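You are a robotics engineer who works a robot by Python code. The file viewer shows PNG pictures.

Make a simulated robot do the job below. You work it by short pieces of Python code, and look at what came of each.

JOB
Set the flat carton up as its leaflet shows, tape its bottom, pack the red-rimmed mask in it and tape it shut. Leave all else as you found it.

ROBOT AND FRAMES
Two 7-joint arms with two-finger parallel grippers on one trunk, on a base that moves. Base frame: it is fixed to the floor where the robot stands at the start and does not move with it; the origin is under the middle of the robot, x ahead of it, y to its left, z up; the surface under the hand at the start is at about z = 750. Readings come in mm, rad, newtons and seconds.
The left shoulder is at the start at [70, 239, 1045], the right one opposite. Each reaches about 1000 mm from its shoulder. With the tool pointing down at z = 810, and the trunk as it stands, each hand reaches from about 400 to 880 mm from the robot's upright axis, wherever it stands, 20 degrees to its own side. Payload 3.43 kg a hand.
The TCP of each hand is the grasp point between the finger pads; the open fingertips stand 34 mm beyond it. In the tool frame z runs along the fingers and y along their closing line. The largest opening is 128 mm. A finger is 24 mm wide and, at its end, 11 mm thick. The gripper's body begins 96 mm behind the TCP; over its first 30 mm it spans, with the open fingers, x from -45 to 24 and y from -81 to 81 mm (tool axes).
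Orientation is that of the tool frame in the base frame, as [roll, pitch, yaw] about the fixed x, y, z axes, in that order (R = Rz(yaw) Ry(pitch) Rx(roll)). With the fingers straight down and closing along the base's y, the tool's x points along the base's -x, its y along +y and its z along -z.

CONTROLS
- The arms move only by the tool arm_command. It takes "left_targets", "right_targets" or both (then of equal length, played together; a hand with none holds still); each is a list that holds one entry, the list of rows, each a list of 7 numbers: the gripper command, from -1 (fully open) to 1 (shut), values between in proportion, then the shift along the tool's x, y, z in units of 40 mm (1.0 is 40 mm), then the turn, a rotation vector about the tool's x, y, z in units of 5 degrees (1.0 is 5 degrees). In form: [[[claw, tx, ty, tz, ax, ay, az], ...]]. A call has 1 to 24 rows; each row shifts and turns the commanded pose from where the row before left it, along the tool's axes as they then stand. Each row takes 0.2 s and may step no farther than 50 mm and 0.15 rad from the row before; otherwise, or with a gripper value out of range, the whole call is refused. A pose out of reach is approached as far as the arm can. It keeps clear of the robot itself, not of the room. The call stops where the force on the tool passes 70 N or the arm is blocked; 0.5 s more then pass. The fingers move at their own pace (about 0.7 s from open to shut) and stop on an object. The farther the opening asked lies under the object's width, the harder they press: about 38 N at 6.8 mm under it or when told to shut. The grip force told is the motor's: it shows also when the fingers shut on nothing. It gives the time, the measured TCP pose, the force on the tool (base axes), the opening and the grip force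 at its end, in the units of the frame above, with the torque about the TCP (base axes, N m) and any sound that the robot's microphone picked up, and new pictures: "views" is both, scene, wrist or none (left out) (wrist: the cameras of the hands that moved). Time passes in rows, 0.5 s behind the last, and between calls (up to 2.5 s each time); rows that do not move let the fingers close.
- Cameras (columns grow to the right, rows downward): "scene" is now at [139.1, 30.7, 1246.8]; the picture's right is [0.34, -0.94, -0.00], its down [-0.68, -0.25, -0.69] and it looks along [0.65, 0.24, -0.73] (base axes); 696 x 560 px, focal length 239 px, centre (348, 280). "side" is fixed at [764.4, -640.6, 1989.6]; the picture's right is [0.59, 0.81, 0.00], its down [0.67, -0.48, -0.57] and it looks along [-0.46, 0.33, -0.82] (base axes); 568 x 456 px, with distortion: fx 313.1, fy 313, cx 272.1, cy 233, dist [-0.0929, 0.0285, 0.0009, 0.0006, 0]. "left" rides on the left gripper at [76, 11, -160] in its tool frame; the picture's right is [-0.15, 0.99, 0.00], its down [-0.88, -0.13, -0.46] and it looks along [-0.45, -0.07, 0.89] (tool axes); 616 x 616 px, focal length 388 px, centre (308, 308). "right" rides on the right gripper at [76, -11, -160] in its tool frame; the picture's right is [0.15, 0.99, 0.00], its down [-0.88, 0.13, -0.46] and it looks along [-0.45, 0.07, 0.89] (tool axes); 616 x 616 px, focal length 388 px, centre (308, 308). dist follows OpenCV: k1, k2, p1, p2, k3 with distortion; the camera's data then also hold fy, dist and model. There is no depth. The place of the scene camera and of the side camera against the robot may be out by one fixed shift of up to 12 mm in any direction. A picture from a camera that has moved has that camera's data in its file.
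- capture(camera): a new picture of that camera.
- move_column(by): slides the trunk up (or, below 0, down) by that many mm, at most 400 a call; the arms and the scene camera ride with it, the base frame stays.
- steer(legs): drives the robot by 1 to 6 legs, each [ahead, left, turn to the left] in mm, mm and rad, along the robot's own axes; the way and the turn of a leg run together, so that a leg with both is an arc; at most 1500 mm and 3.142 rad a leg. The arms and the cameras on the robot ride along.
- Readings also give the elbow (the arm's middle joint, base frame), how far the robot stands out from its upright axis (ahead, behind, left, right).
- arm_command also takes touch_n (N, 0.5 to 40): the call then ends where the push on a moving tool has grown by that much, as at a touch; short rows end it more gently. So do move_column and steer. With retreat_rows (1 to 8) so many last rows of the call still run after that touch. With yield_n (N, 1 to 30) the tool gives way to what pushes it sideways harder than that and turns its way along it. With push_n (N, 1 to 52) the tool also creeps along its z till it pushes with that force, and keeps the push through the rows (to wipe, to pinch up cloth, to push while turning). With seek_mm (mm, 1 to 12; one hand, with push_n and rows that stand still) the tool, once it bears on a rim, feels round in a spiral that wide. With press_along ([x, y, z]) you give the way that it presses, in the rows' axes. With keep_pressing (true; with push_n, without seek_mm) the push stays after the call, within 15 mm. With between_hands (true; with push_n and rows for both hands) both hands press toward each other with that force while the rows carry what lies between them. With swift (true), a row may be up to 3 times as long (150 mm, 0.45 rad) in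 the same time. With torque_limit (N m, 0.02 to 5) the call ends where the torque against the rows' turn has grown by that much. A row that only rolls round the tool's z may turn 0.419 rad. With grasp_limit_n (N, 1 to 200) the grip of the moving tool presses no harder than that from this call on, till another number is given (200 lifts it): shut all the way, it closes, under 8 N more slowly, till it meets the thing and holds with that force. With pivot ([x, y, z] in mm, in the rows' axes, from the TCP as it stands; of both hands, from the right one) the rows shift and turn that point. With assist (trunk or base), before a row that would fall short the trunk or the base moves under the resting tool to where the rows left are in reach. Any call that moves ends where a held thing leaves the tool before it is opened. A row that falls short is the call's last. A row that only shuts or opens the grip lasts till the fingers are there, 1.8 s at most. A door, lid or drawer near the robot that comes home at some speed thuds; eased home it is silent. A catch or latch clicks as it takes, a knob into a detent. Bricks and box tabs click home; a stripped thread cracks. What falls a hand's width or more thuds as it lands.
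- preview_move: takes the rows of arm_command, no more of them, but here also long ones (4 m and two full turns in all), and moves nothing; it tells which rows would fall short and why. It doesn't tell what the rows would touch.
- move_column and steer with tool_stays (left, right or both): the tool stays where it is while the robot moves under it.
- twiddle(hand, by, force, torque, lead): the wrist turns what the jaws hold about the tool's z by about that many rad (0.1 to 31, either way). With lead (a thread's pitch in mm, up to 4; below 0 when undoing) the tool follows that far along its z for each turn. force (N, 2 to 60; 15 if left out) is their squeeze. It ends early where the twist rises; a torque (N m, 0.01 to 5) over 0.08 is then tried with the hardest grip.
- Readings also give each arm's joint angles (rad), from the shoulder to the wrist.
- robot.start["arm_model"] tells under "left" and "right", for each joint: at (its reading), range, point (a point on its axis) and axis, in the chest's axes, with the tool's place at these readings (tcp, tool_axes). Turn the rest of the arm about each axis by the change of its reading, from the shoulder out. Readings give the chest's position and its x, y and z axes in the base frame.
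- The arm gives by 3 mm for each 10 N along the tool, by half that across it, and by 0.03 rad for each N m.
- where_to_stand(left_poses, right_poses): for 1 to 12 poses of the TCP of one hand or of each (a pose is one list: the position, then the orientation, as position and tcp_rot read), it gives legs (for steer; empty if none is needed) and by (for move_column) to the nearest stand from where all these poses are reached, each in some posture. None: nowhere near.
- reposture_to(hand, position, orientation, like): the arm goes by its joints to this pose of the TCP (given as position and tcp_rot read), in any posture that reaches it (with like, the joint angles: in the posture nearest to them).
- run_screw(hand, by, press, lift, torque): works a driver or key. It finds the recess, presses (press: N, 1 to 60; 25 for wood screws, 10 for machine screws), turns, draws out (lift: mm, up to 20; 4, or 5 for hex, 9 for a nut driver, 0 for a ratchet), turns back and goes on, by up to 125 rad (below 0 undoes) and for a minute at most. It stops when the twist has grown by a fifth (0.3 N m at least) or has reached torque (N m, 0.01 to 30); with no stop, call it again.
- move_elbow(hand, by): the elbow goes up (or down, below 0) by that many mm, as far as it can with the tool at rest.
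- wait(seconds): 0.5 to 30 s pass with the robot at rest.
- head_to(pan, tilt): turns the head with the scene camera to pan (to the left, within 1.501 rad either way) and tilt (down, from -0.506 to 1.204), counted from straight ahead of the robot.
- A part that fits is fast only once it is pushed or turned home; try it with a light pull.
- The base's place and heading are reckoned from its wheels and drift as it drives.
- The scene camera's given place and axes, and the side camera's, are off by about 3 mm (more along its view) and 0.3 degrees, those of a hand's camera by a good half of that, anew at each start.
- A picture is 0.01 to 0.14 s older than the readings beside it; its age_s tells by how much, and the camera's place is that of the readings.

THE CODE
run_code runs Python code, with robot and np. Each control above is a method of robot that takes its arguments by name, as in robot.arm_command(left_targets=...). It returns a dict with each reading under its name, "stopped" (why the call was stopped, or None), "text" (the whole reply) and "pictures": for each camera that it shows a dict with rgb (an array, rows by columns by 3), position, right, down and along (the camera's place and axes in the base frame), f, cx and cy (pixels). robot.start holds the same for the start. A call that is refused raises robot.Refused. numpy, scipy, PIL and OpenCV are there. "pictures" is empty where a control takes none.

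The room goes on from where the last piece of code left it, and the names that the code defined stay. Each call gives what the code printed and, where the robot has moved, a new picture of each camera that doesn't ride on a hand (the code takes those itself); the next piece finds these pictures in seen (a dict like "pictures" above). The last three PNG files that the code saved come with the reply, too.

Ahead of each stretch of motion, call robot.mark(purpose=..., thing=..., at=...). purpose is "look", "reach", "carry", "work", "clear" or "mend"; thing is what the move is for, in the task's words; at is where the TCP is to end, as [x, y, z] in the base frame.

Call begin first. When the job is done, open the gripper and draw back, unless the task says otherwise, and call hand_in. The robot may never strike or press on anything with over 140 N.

Request:
begin()

```text
The code runs in /workdir/runs/start0.
clock: 0.0
left_position: [580.0, 455.3, 1027.7]
left_tcp_rot: [-3.142, 0.0, 3.141]
left_contact_force: [0.8, 0.3, 0.8]
left_torque: [0.02, -0.01, 0.03]
left_gripper_width: 128.0
left_finger_force: 0.1
left_joint angles: [1.801, -0.272, 1.292, 1.564, 1.342, 1.906, 1.78]
left_elbow: [476.9, 152.3, 1148.8]
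right_position: [577.7, -31.6, 934.9]
right_tcp_rot: [-3.141, -0.002, -3.141]
right_contact_force: [-0.3, 0.2, -0.1]
right_torque: [-0.02, 0.01, -0.01]
right_gripper_width: 128.0
right_finger_force: 0.0
right_joint angles: [1.548, 0.295, -1.183, 1.7, -1.546, 1.951, -1.737]
right_elbow: [488.8, -337.9, 1047.3]
trunk travel left (down, up): [-525.0, 415.0]
robot x, y, heading: [-3.4, 1.2, 0.005]
stands out: [627.0, 299.0, 537.0, 409.0]
chest position: [5.3, 0.1, 1044.7]
chest axes: [[1.0, 0.0, -0.0048], [0.0, 1.0, -0.0003], [0.0048, 0.0003, 1.0]]
head pan, tilt: [0.351, 0.808]
at 0 s; pictures: scene, side
```

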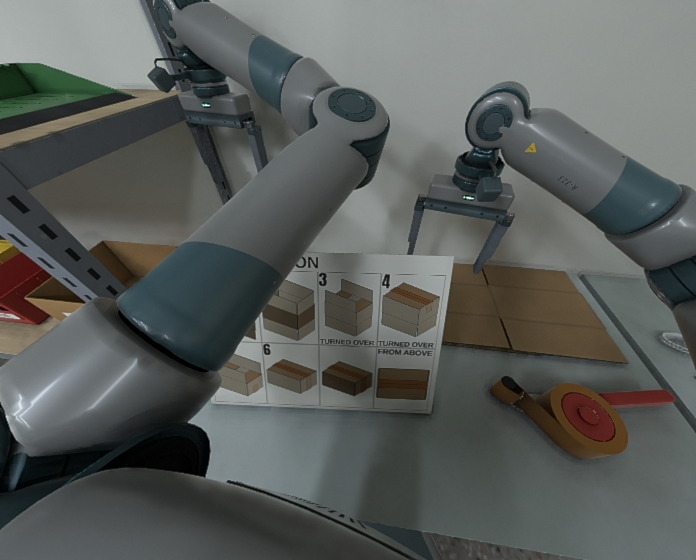

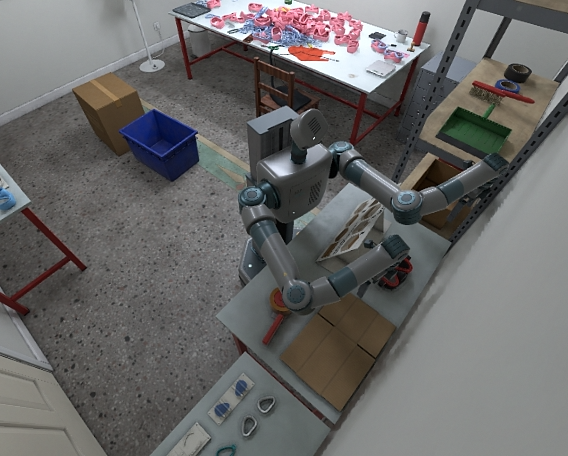

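```python
from PIL import Image
import cv2, json
print(robot.start.keys())
print(robot.start['text'] if 'text' in robot.start else '')
print(robot.start['arm_model'])
def cap(c):
    r=robot.capture(camera=c)
    return r['pictures'][c]
def sv(p,name,scale=1,box=None):
    im=Image.fromarray(np.asarray(p['rgb']).astype(np.uint8))
    if box: im=im.crop(box)
    if scale!=1: im=im.resize((int(im.width*scale),int(im.height*scale)),Image.LANCZOS)
    im.save(name)
P={c:cap(c) for c in ['scene','side','left','right']}
for c in P: print(c,{k:v for k,v in P[c].items() if k!='rgb'})
sv(P['left'],'l.png',1.5); sv(P['right'],'r.png',1.5); sv(P['scene'],'s.png',4,(200,240,470,420))
```

```text
dict_keys(['stopped', 'text', 'clock', 'left_position', 'left_tcp_rot', 'left_contact_force', 'left_torque', 'left_gripper_width', 'left_finger_force', 'left_joint angles', 'left_elbow', 'right_position', 'right_tcp_rot', 'right_contact_force', 'right_torque', 'right_gripper_width', 'right_finger_force', 'right_joint angles', 'right_elbow', 'trunk travel left (down, up)', 'robot x, y, heading', 'stands out', 'chest position', 'chest axes', 'head pan, tilt', 'pictures', 'arm_model'])
clock: 0.0
left_position: [580.0, 455.3, 1027.7]
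left_tcp_rot: [-3.142, 0.0, 3.141]
left_contact_force: [0.8, 0.3, 0.8]
left_torque: [0.02, -0.01, 0.03]
left_gripper_width: 128.0
left_finger_force: 0.1
left_joint angles: [1.801, -0.272, 1.292, 1.564, 1.342, 1.906, 1.78]
left_elbow: [476.9, 152.3, 1148.8]
right_position: [577.7, -31.6, 934.9]
right_tcp_rot: [-3.141, -0.002, -3.141]
right_contact_force: [-0.3, 0.2, -0.1]
right_torque: [-0.02, 0.01, -0.01]
right_gripper_width: 128.0
right_finger_force: 0.0
right_joint angles: [1.548, 0.295, -1.183, 1.7, -1.546, 1.951, -1.737]
right_elbow: [488.8, -337.9, 1047.3]
trunk travel left (down, up): [-525.0, 415.0]
robot x, y, heading: [-3.4, 1.2, 0.005]
stands out: [627.0, 299.0, 537.0, 409.0]
chest position: [5.3, 0.1, 1044.7]
chest axes: [[1.0, 0.0, -0.0048], [0.0, 1.0, -0.0003], [0.0048, 0.0003, 1.0]]
head pan, tilt: [0.351, 0.808]
{'left': {'at': [1.80066, -0.27279, 1.29085, 1.56399, 1.34251, 1.90607, 1.78041], 'range': [[-1.15192, 2.96706], [-0.40143, 2.56563], [-2.56563, 2.56563], [0.03491, 2.51327], [-2.86234, 2.86234], [-2.00713, 2.00713], [-3.00197, 3.00197]], 'point': [[65.0, 163.0, 0.7], [65.0, 239.2, 0.7], [185.4, 204.5, 29.5], [472.4, 153.9, 107.4], [523.8, 244.4, 150.3], [568.2, 455.8, 226.0], [568.7, 455.8, 171.0]], 'axis': [[0.0, -1.0, -0.0003], [-0.2326, -0.0003, 0.9726], [-0.9366, 0.2695, -0.2239], [-0.2959, -0.2664, 0.9173], [-0.194, -0.9236, -0.3308], [-0.978, 0.2084, -0.0083], [-0.0085, -0.0001, 1.0]], 'slides': [False, False, False, False, False, False, False], 'tcp': [570.2, 455.8, -10.0], 'tool_axes': [[-1.0, 0.0003, -0.0085], [0.0003, 1.0, 0.0001], [0.0085, 0.0001, -1.0]]}, 'right': {'at': [1.54828, 0.29444, -1.18264, 1.69908, -1.54654, 1.95145, -1.73713], 'range': [[-1.15192, 2.96706], [-0.40143, 2.56563], [-2.56563, 2.56563], [0.03491, 2.51327], [-2.86234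, 2.86234], [-2.00713, 2.00713], [-3.00197, 3.00197]], 'point': [[65.0, -163.6, 0.6], [65.0, -239.7, 0.6], [188.0, -277.0, -1.6], [483.9, -335.1, 5.5], [532.2, -242.2, 46.7], [566.7, -32.6, 132.0], [567.2, -32.6, 77.0]], 'axis': [[0.0, -1.0, -0.0003], [-0.0178, 0.0003, -0.9998], [0.9568, -0.2902, -0.0171], [-0.0933, -0.3624, 0.9273], [0.1506, 0.9155, 0.373], [-0.9862, 0.1656, -0.0084], [0.0085, 0.0002, -1.0]], 'slides': [False, False, False, False, False, False, False], 'tcp': [568.7, -32.6, -104.0], 'tool_axes': [[-1.0, 0.0, -0.0085], [0.0, 1.0, 0.0002], [0.0085, 0.0002, -1.0]]}}
scene {'position': array([ 139.1,   30.7, 1246.8]), 'right': array([ 0.3429, -0.9394, -0.0014]), 'down': array([-0.6825, -0.2482, -0.6874]), 'along': array([ 0.6454,  0.2367, -0.7262]), 'f': 239.1, 'cx': 348.0, 'cy': 280.0, 'age_s': 0.039}
side {'position': array([ 764.4, -640.6, 1989.6]), 'right': array([0.5862, 0.8101, 0.    ]), 'down': array([ 0.6663, -0.4822, -0.5688]), 'along': array([-0.4608,  0.3335, -0.8224]), 'f': 313.1, 'cx': 272.1, 'cy': 233.0, 'fy': 313.0, 'dist': array([-0.0929,  0.0285,  0.0009,  0.0006,  0.    ]), 'model': 'radial', 'age_s': 0.022}
left {'position': array([ 504.6,  468.5, 1187.2]), 'right': array([ 1.458e-01,  9.893e-01, -8.000e-04]), 'down': array([ 0.8811, -0.1295,  0.4548]), 'along': array([ 0.4498, -0.067 , -0.8906]), 'f': 387.9, 'cx': 308.0, 'cy': 308.0, 'age_s': 0.032}
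right {'position': array([ 500.7,  -43.4, 1093.3]), 'right': array([-1.478e-01,  9.890e-01, -8.000e-04]), 'down': array([0.8813, 0.1321, 0.4538]), 'along': array([ 0.4489,  0.0664, -0.8911]), 'f': 387.9, 'cx': 308.0, 'cy': 308.0, 'age_s': 0.033}
at 0 s; pictures: l.png, r.png, s.png
```

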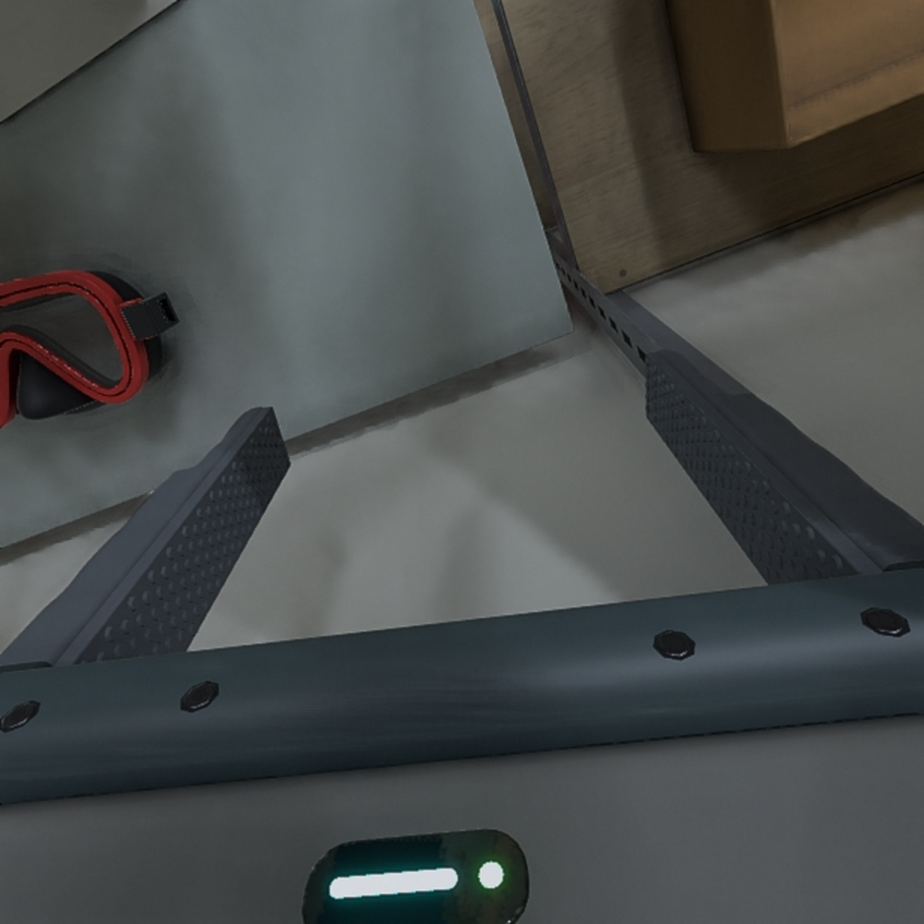

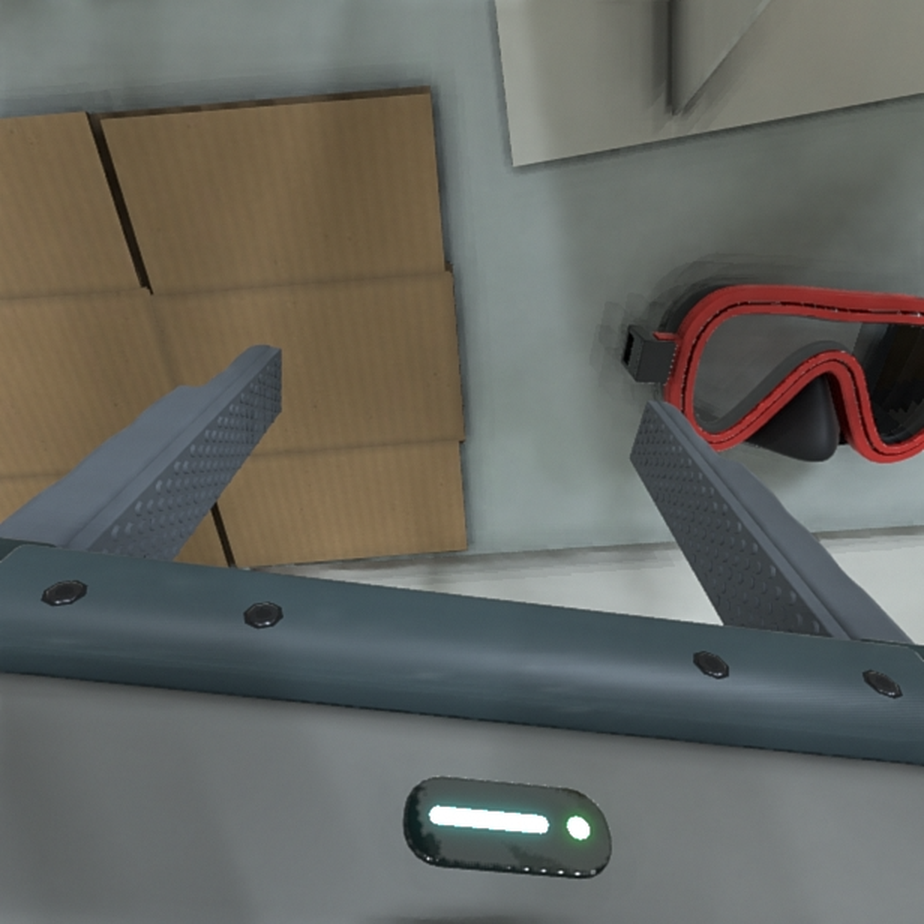

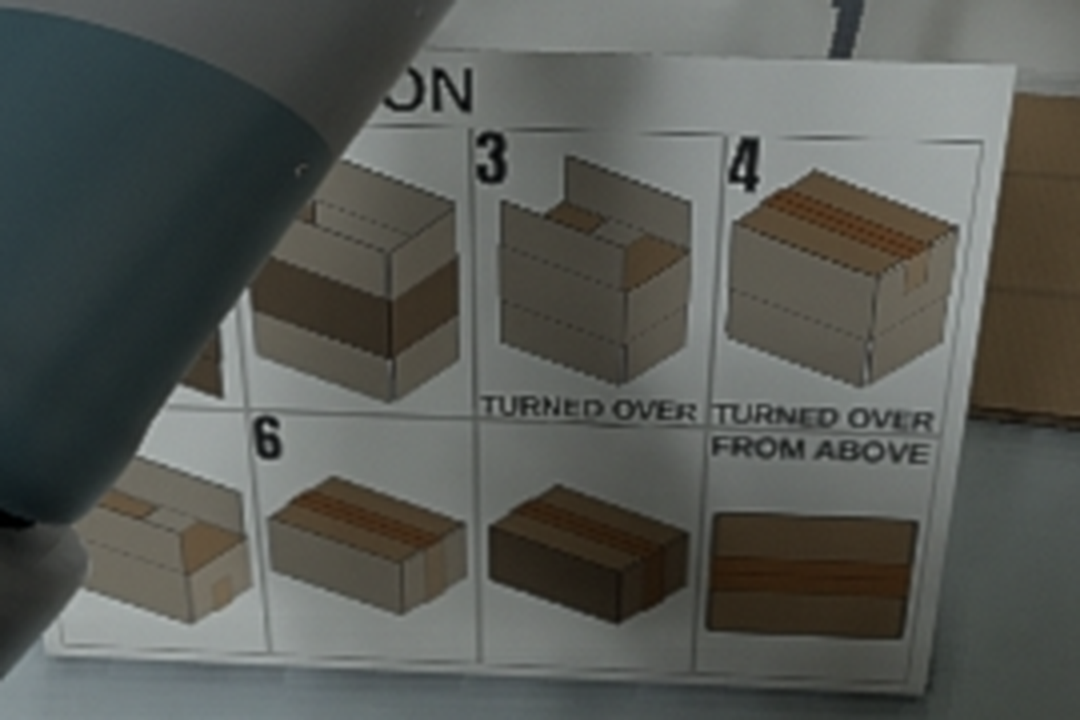

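```python
def ray(p,u,v):
    if 'dist' in p:
        K=np.array([[p['f'],0,p['cx']],[0,p.get('fy',p['f']),p['cy']],[0,0,1.]])
        x,y=cv2.undistortPoints(np.array([[[u,v]]],float),K,np.array(p['dist']))[0,0]
    else:
        x=(u-p['cx'])/p['f']; y=(v-p['cy'])/p['f']
    d=np.array(p['along'])+x*np.array(p['right'])+y*np.array(p['down'])
    return np.array(p['position'],float),d/np.linalg.norm(d)
def onz(p,u,v,z):
    o,d=ray(p,u,v); return o+d*(z-o[2])/d[2]
def proj(p,X):
    X=np.asarray(X,float)-np.array(p['position'])
    x=X@np.array(p['right']);y=X@np.array(p['down']);z=X@np.array(p['along'])
    x=x/z;y=y/z
    if 'dist' in p:
        k1,k2,p1,p2,k3=p['dist']; r2=x*x+y*y; f=1+k1*r2+k2*r2*r2+k3*r2**3
        x,y=x*f+2*p1*x*y+p2*(r2+2*x*x), y*f+p1*(r2+2*y*y)+2*p2*x*y
    return np.stack([p['cx']+p['f']*x,p['cy']+p.get('fy',p['f'])*y],-1)
def tri(*obs):
    A=np.zeros((3,3));b=np.zeros(3)
    rs=[ray(*o) for o in obs]
    for o,d in rs:
        M=np.eye(3)-np.outer(d,d);A+=M;b+=M@o
    X=np.linalg.solve(A,b)
    return X,[float(np.linalg.norm(np.cross(X-o,d))) for o,d in rs]
np.set_printoptions(precision=1,suppress=True,linewidth=160)
sv(P['side'],'a.png',4,(200,160,480,440)); sv(P['scene'],'b.png',4,(426,240,696,500))
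sv(P['side'],'c.png',6,(250,250,410,420))
```

```text
at 0 s; pictures: a.png, b.png, c.png
```

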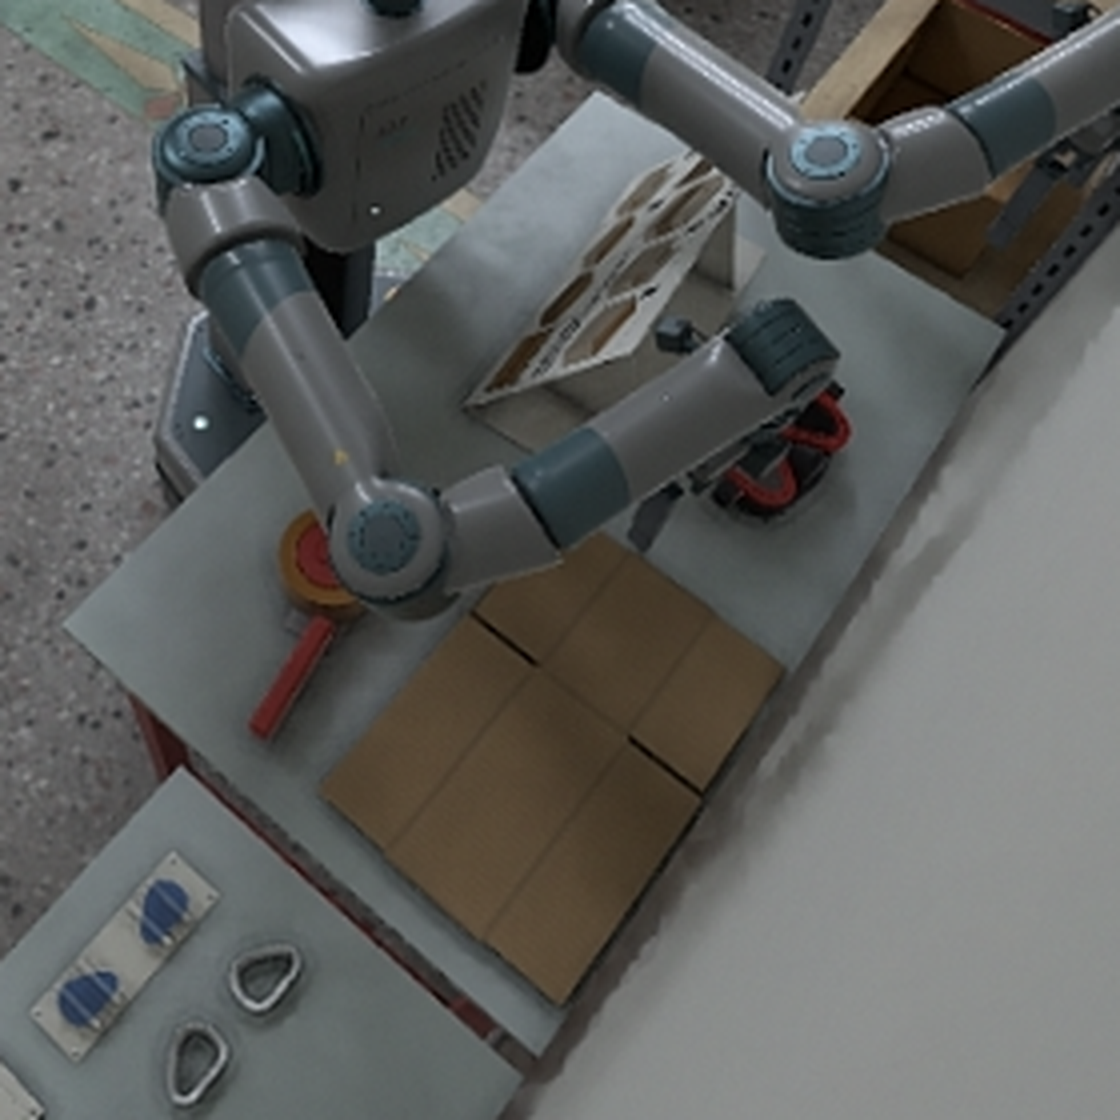

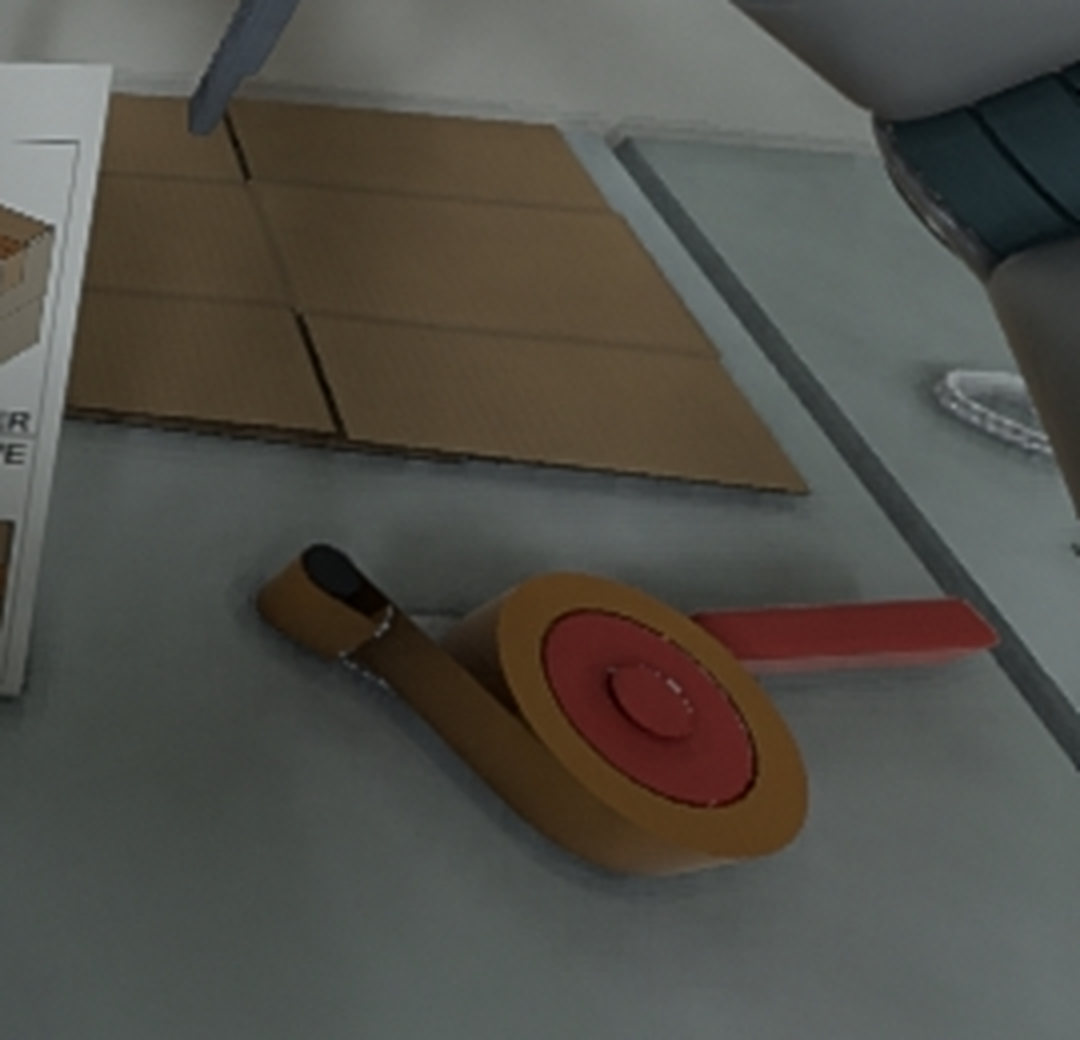

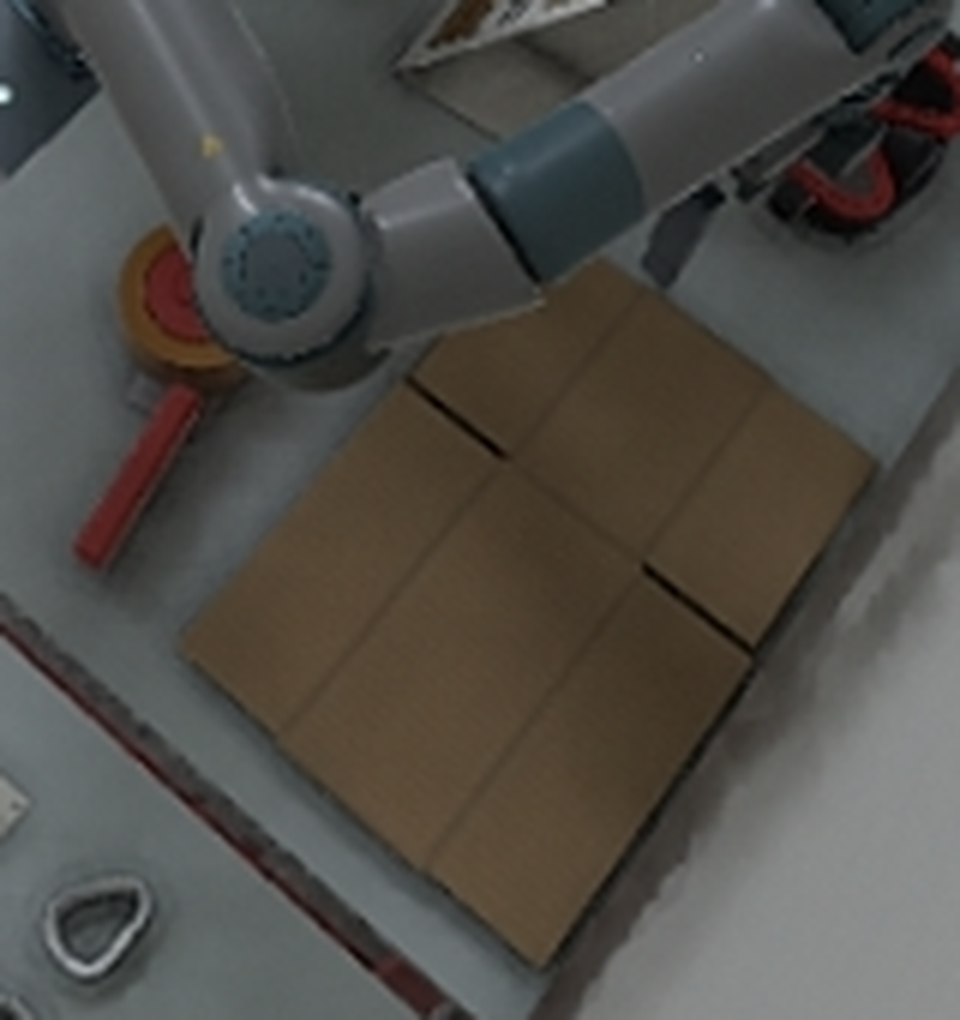

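```python
from PIL import ImageDraw
def topview(p,name,z=750,xr=(150,850),yr=(-600,600),s=1.0,grid=50,gain=1.0):
    # picture: up = +x, left = +y
    H=int((xr[1]-xr[0])*s);W=int((yr[1]-yr[0])*s)
    xs=xr[1]-(np.arange(H)+.5)/s; ys=yr[1]-(np.arange(W)+.5)/s
    X,Y=np.meshgrid(xs,ys,indexing='ij')
    pts=np.stack([X,Y,np.full_like(X,z)],-1)
    uv=proj(p,pts.reshape(-1,3)).reshape(H,W,2).astype(np.float32)
    im=cv2.remap(np.asarray(p['rgb']).astype(np.uint8),uv[...,0]-.5,uv[...,1]-.5,cv2.INTER_CUBIC)
    im=np.clip(im.astype(float)*gain,0,255).astype(np.uint8)
    I=Image.fromarray(im);d=ImageDraw.Draw(I)
    for x in range(int(np.ceil(xr[0]/grid))*grid,xr[1],grid):
        for y in range(int(np.ceil(yr[0]/grid))*grid,yr[1],grid):
            u=(yr[1]-y)*s;v=(xr[1]-x)*s
            d.line([u-3,v,u+3,v],fill=(0,255,255));d.line([u,v-3,u,v+3],fill=(0,255,255))
        d.text((2,(xr[1]-x)*s-5),str(x),fill=(255,255,0))
    for y in range(int(np.ceil(yr[0]/grid))*grid,yr[1],grid):
        d.text(((yr[1]-y)*s-10,2),str(y),fill=(255,255,0))
    I.save(name)
topview(P['side'],'a.png',xr=(100,950),yr=(-700,700),s=0.9,gain=1.4)
topview(P['scene'],'b.png',xr=(100,950),yr=(-700,700),s=0.9,gain=1.4)
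topview(P['right'],'c.png',xr=(400,900),yr=(-400,300),s=1.6,gain=1.2)
```

```text
at 0 s; pictures: a.png, b.png, c.png
```

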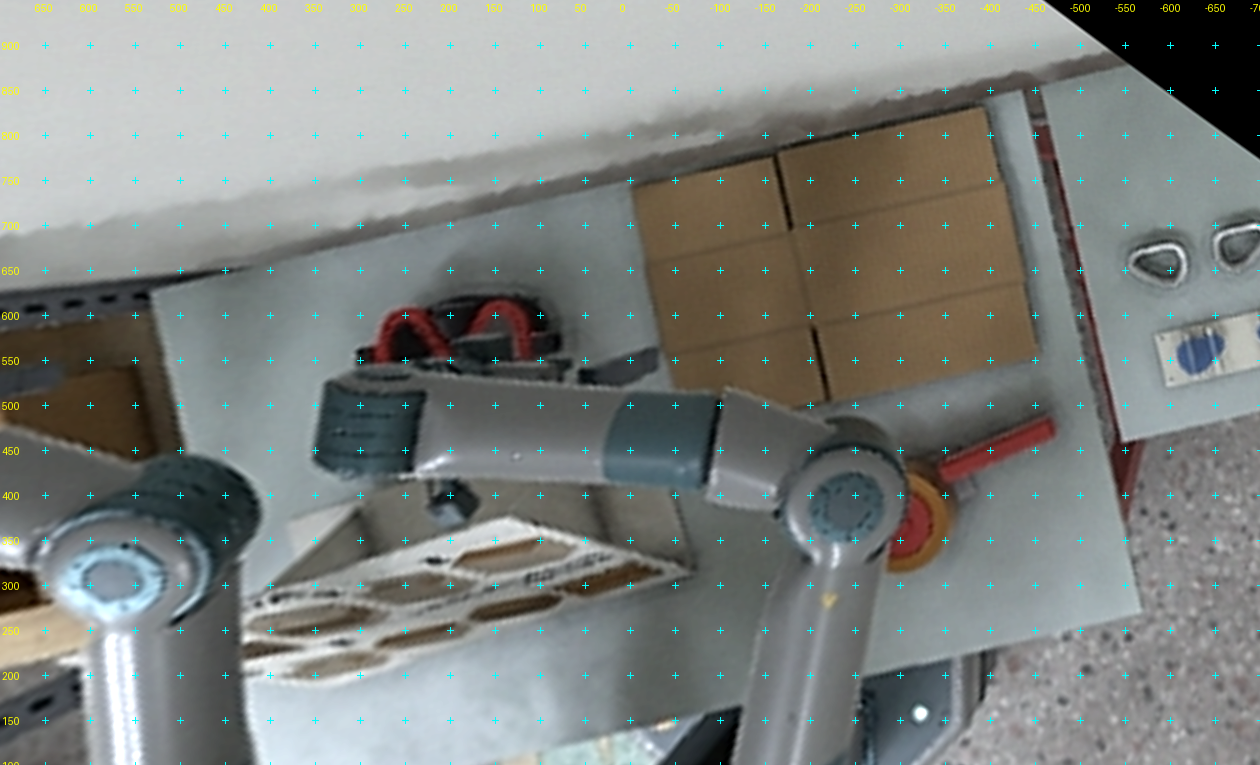

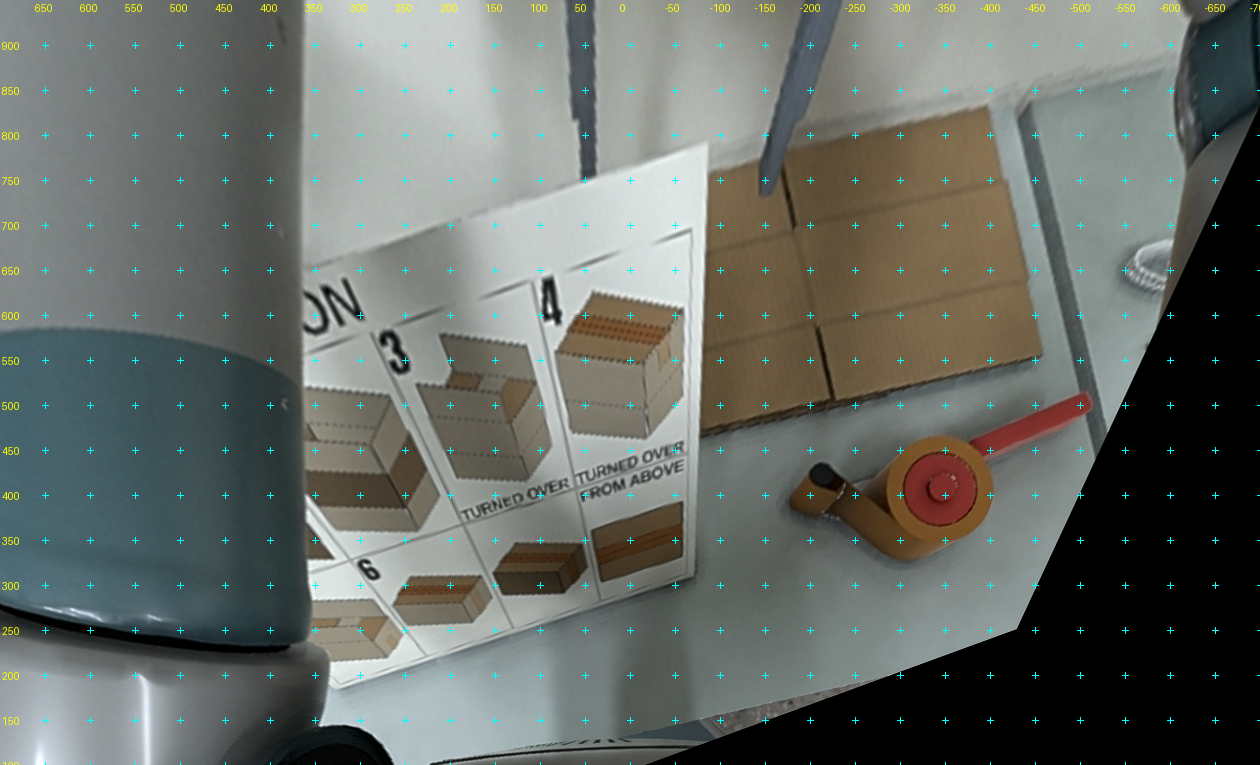

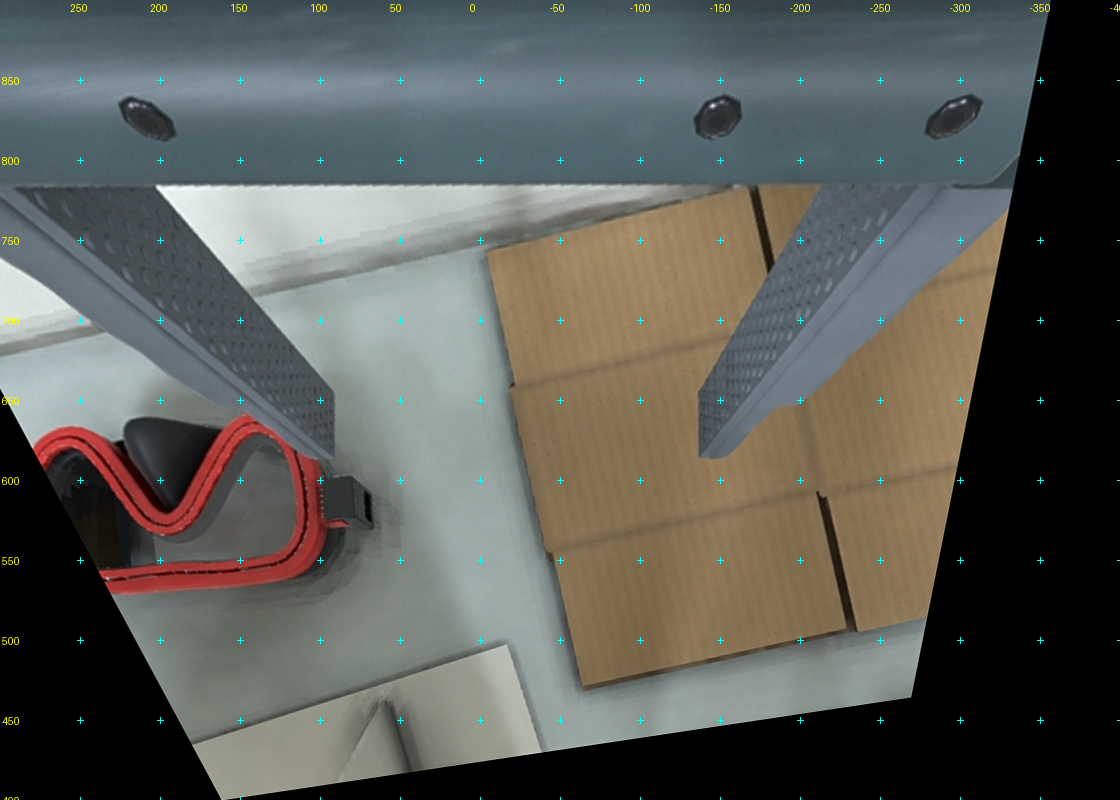

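```python
def avgcap(c,n=6):
    ps=[cap(c) for _ in range(n)]
    p=dict(ps[-1]); p['rgb']=np.mean([np.asarray(q['rgb'],float) for q in ps],0); return p
def zoom(p,name,box,scale,gain=1.0,tick=10):
    im=np.clip(np.asarray(p['rgb'],float)*gain,0,255).astype(np.uint8)
    I=Image.fromarray(im).crop(box); I=I.resize((int(I.width*scale),int(I.height*scale)),Image.BICUBIC)
    d=ImageDraw.Draw(I)
    for u in range(int(np.ceil(box[0]/tick))*tick,box[2],tick):
        x=(u-box[0])*scale; d.line([x,0,x,6],fill=(255,255,0)); d.text((x+2,6),str(u),fill=(255,255,0))
    for v in range(int(np.ceil(box[1]/tick))*tick,box[3],tick):
        y=(v-box[1])*scale; d.line([0,y,6,y],fill=(255,255,0)); d.text((8,y-4),str(v),fill=(255,255,0))
    I.save(name)
P={c:avgcap(c) for c in ['scene','side','left','right']}
P0=P
zoom(P['scene'],'a.png',(480,360,690,470),6,1.8)
zoom(P['scene'],'b.png',(430,250,640,380),6,1.8)
zoom(P['right'],'c.png',(0,30,340,400),3,1.3,20)
S=P['scene'];D=P['side']
print('leaflet top right',tri((S,454,256.5),(D,200+632/4,160+355/4)))
print('leaflet bottom right',tri((S,431.5,413.5),(D,200+465/4,160+405/4)))
print('handle end',tri((S,670,396),(D,200+258/4,160+730/4)))
r=robot.preview_move(right_targets=[[[-1,0,0,0.5,0,0,0]]]); print(r)
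```

```text
leaflet top right (array([ 457.3,  -25.5, 1005. ]), [1.1458259187289732, 1.1458259187289286])
leaflet bottom right (array([312.4, -69.9, 751.5]), [2.8343855908521793, 2.834385590852163])
handle end (array([ 480.4, -472.3,  781.1]), [1.218053311024056, 1.2180533110239167])
{'stopped': None, 'text': 'every row is in reach', 'every row is in reach': '', 'pictures': {}}
at 0 s; pictures: scene, side, a.png, b.png, c.png
```

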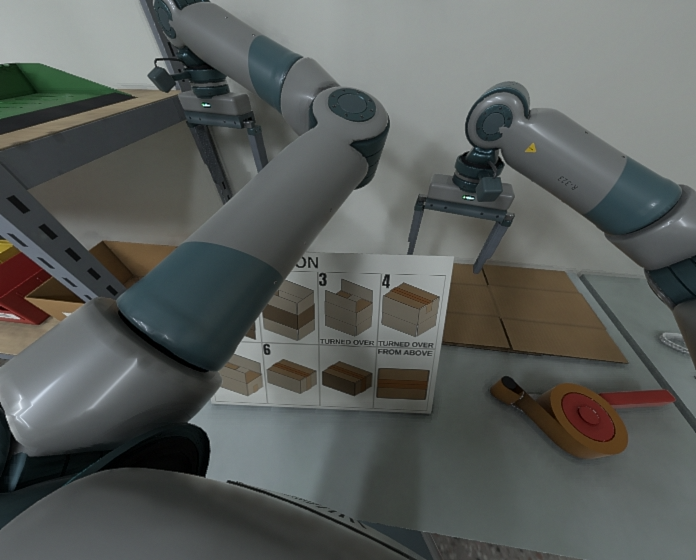

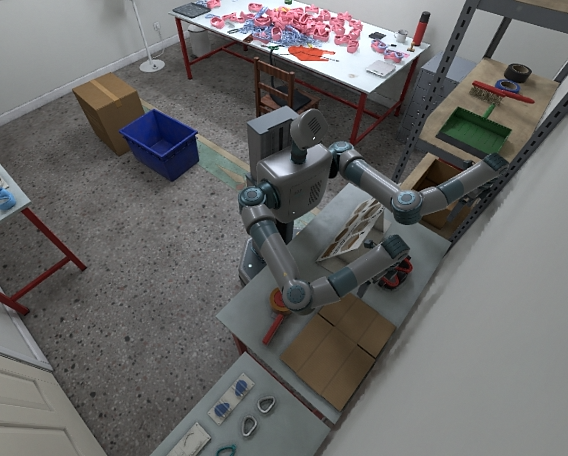

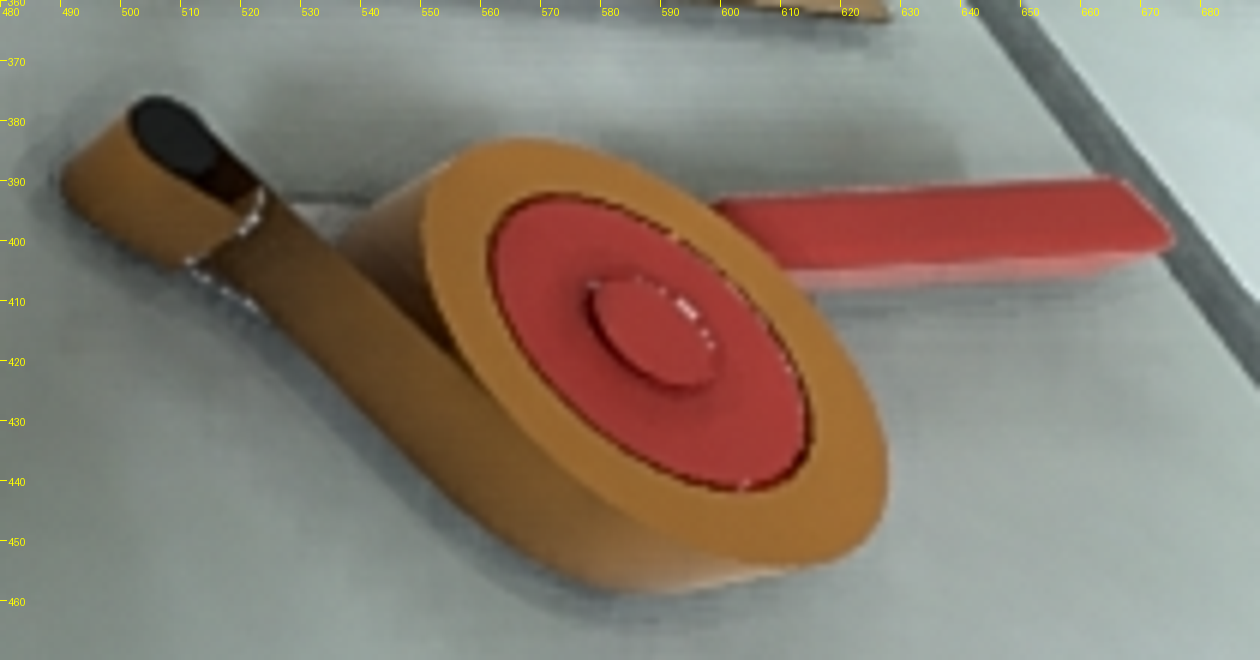

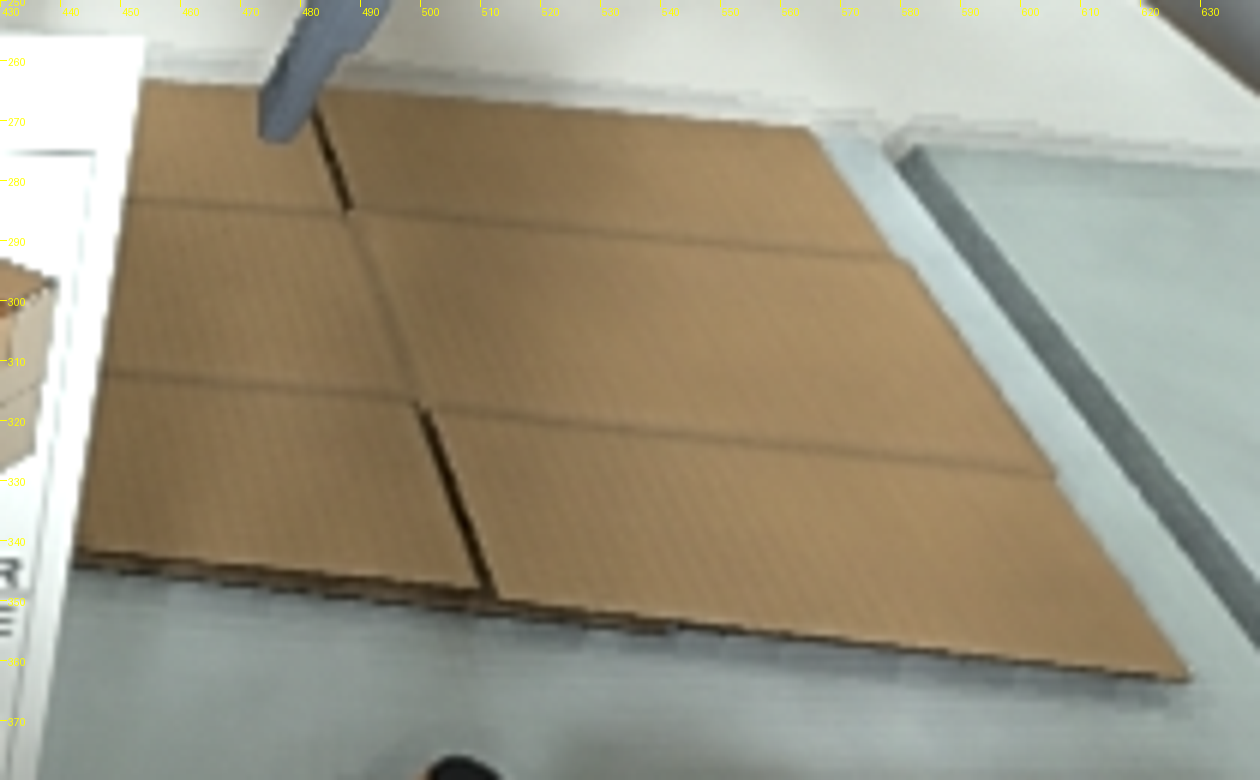

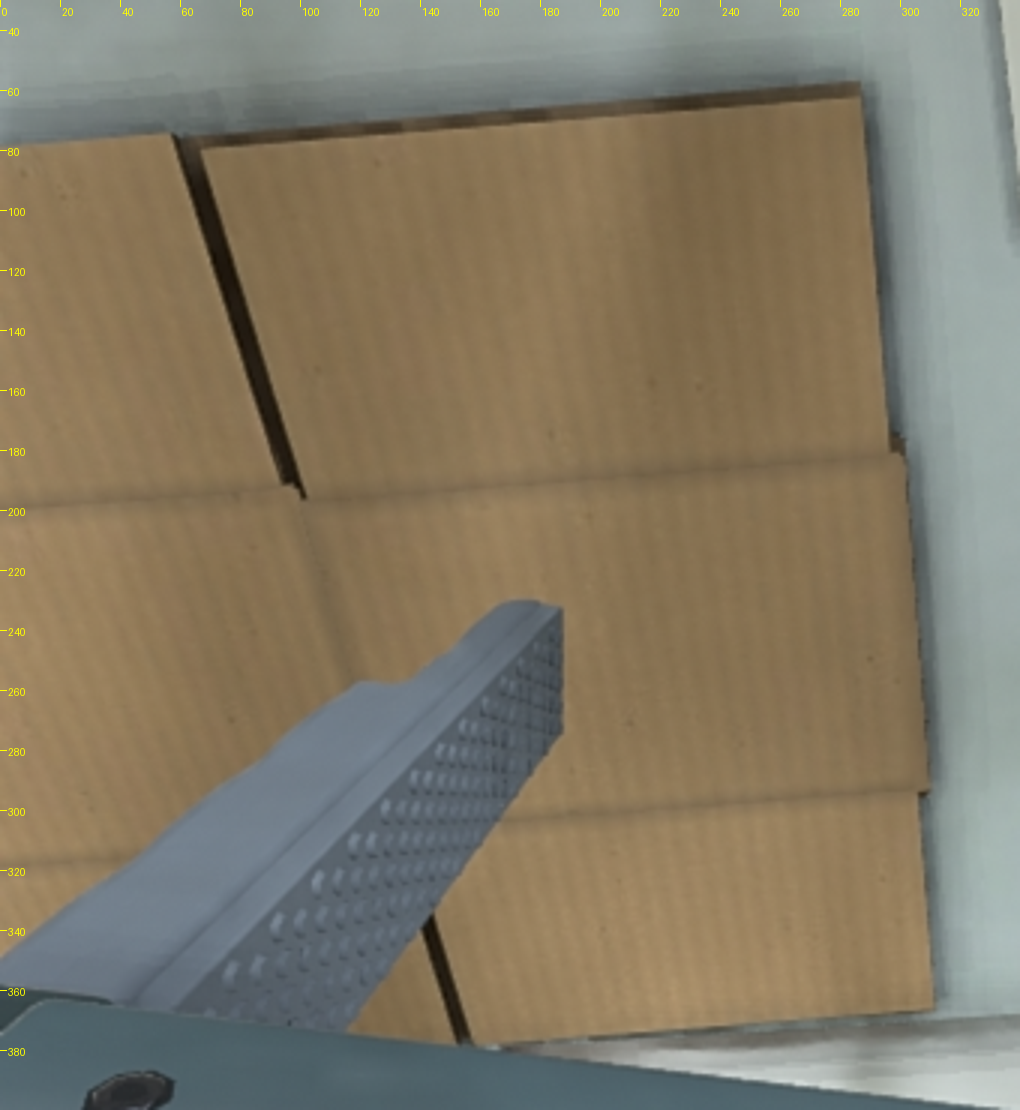

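```python
zoom(P['side'],'a.png',(200,200,330,380),6,1.8)
topview(P['side'],'b.png',z=250,xr=(-400,500),yr=(-700,400),s=1.0,gain=1.8)
zoom(P['side'],'c.png',(160,0,440,160),4.5,1.5,20)
```

```text
at 0 s; pictures: a.png, b.png, c.png
```

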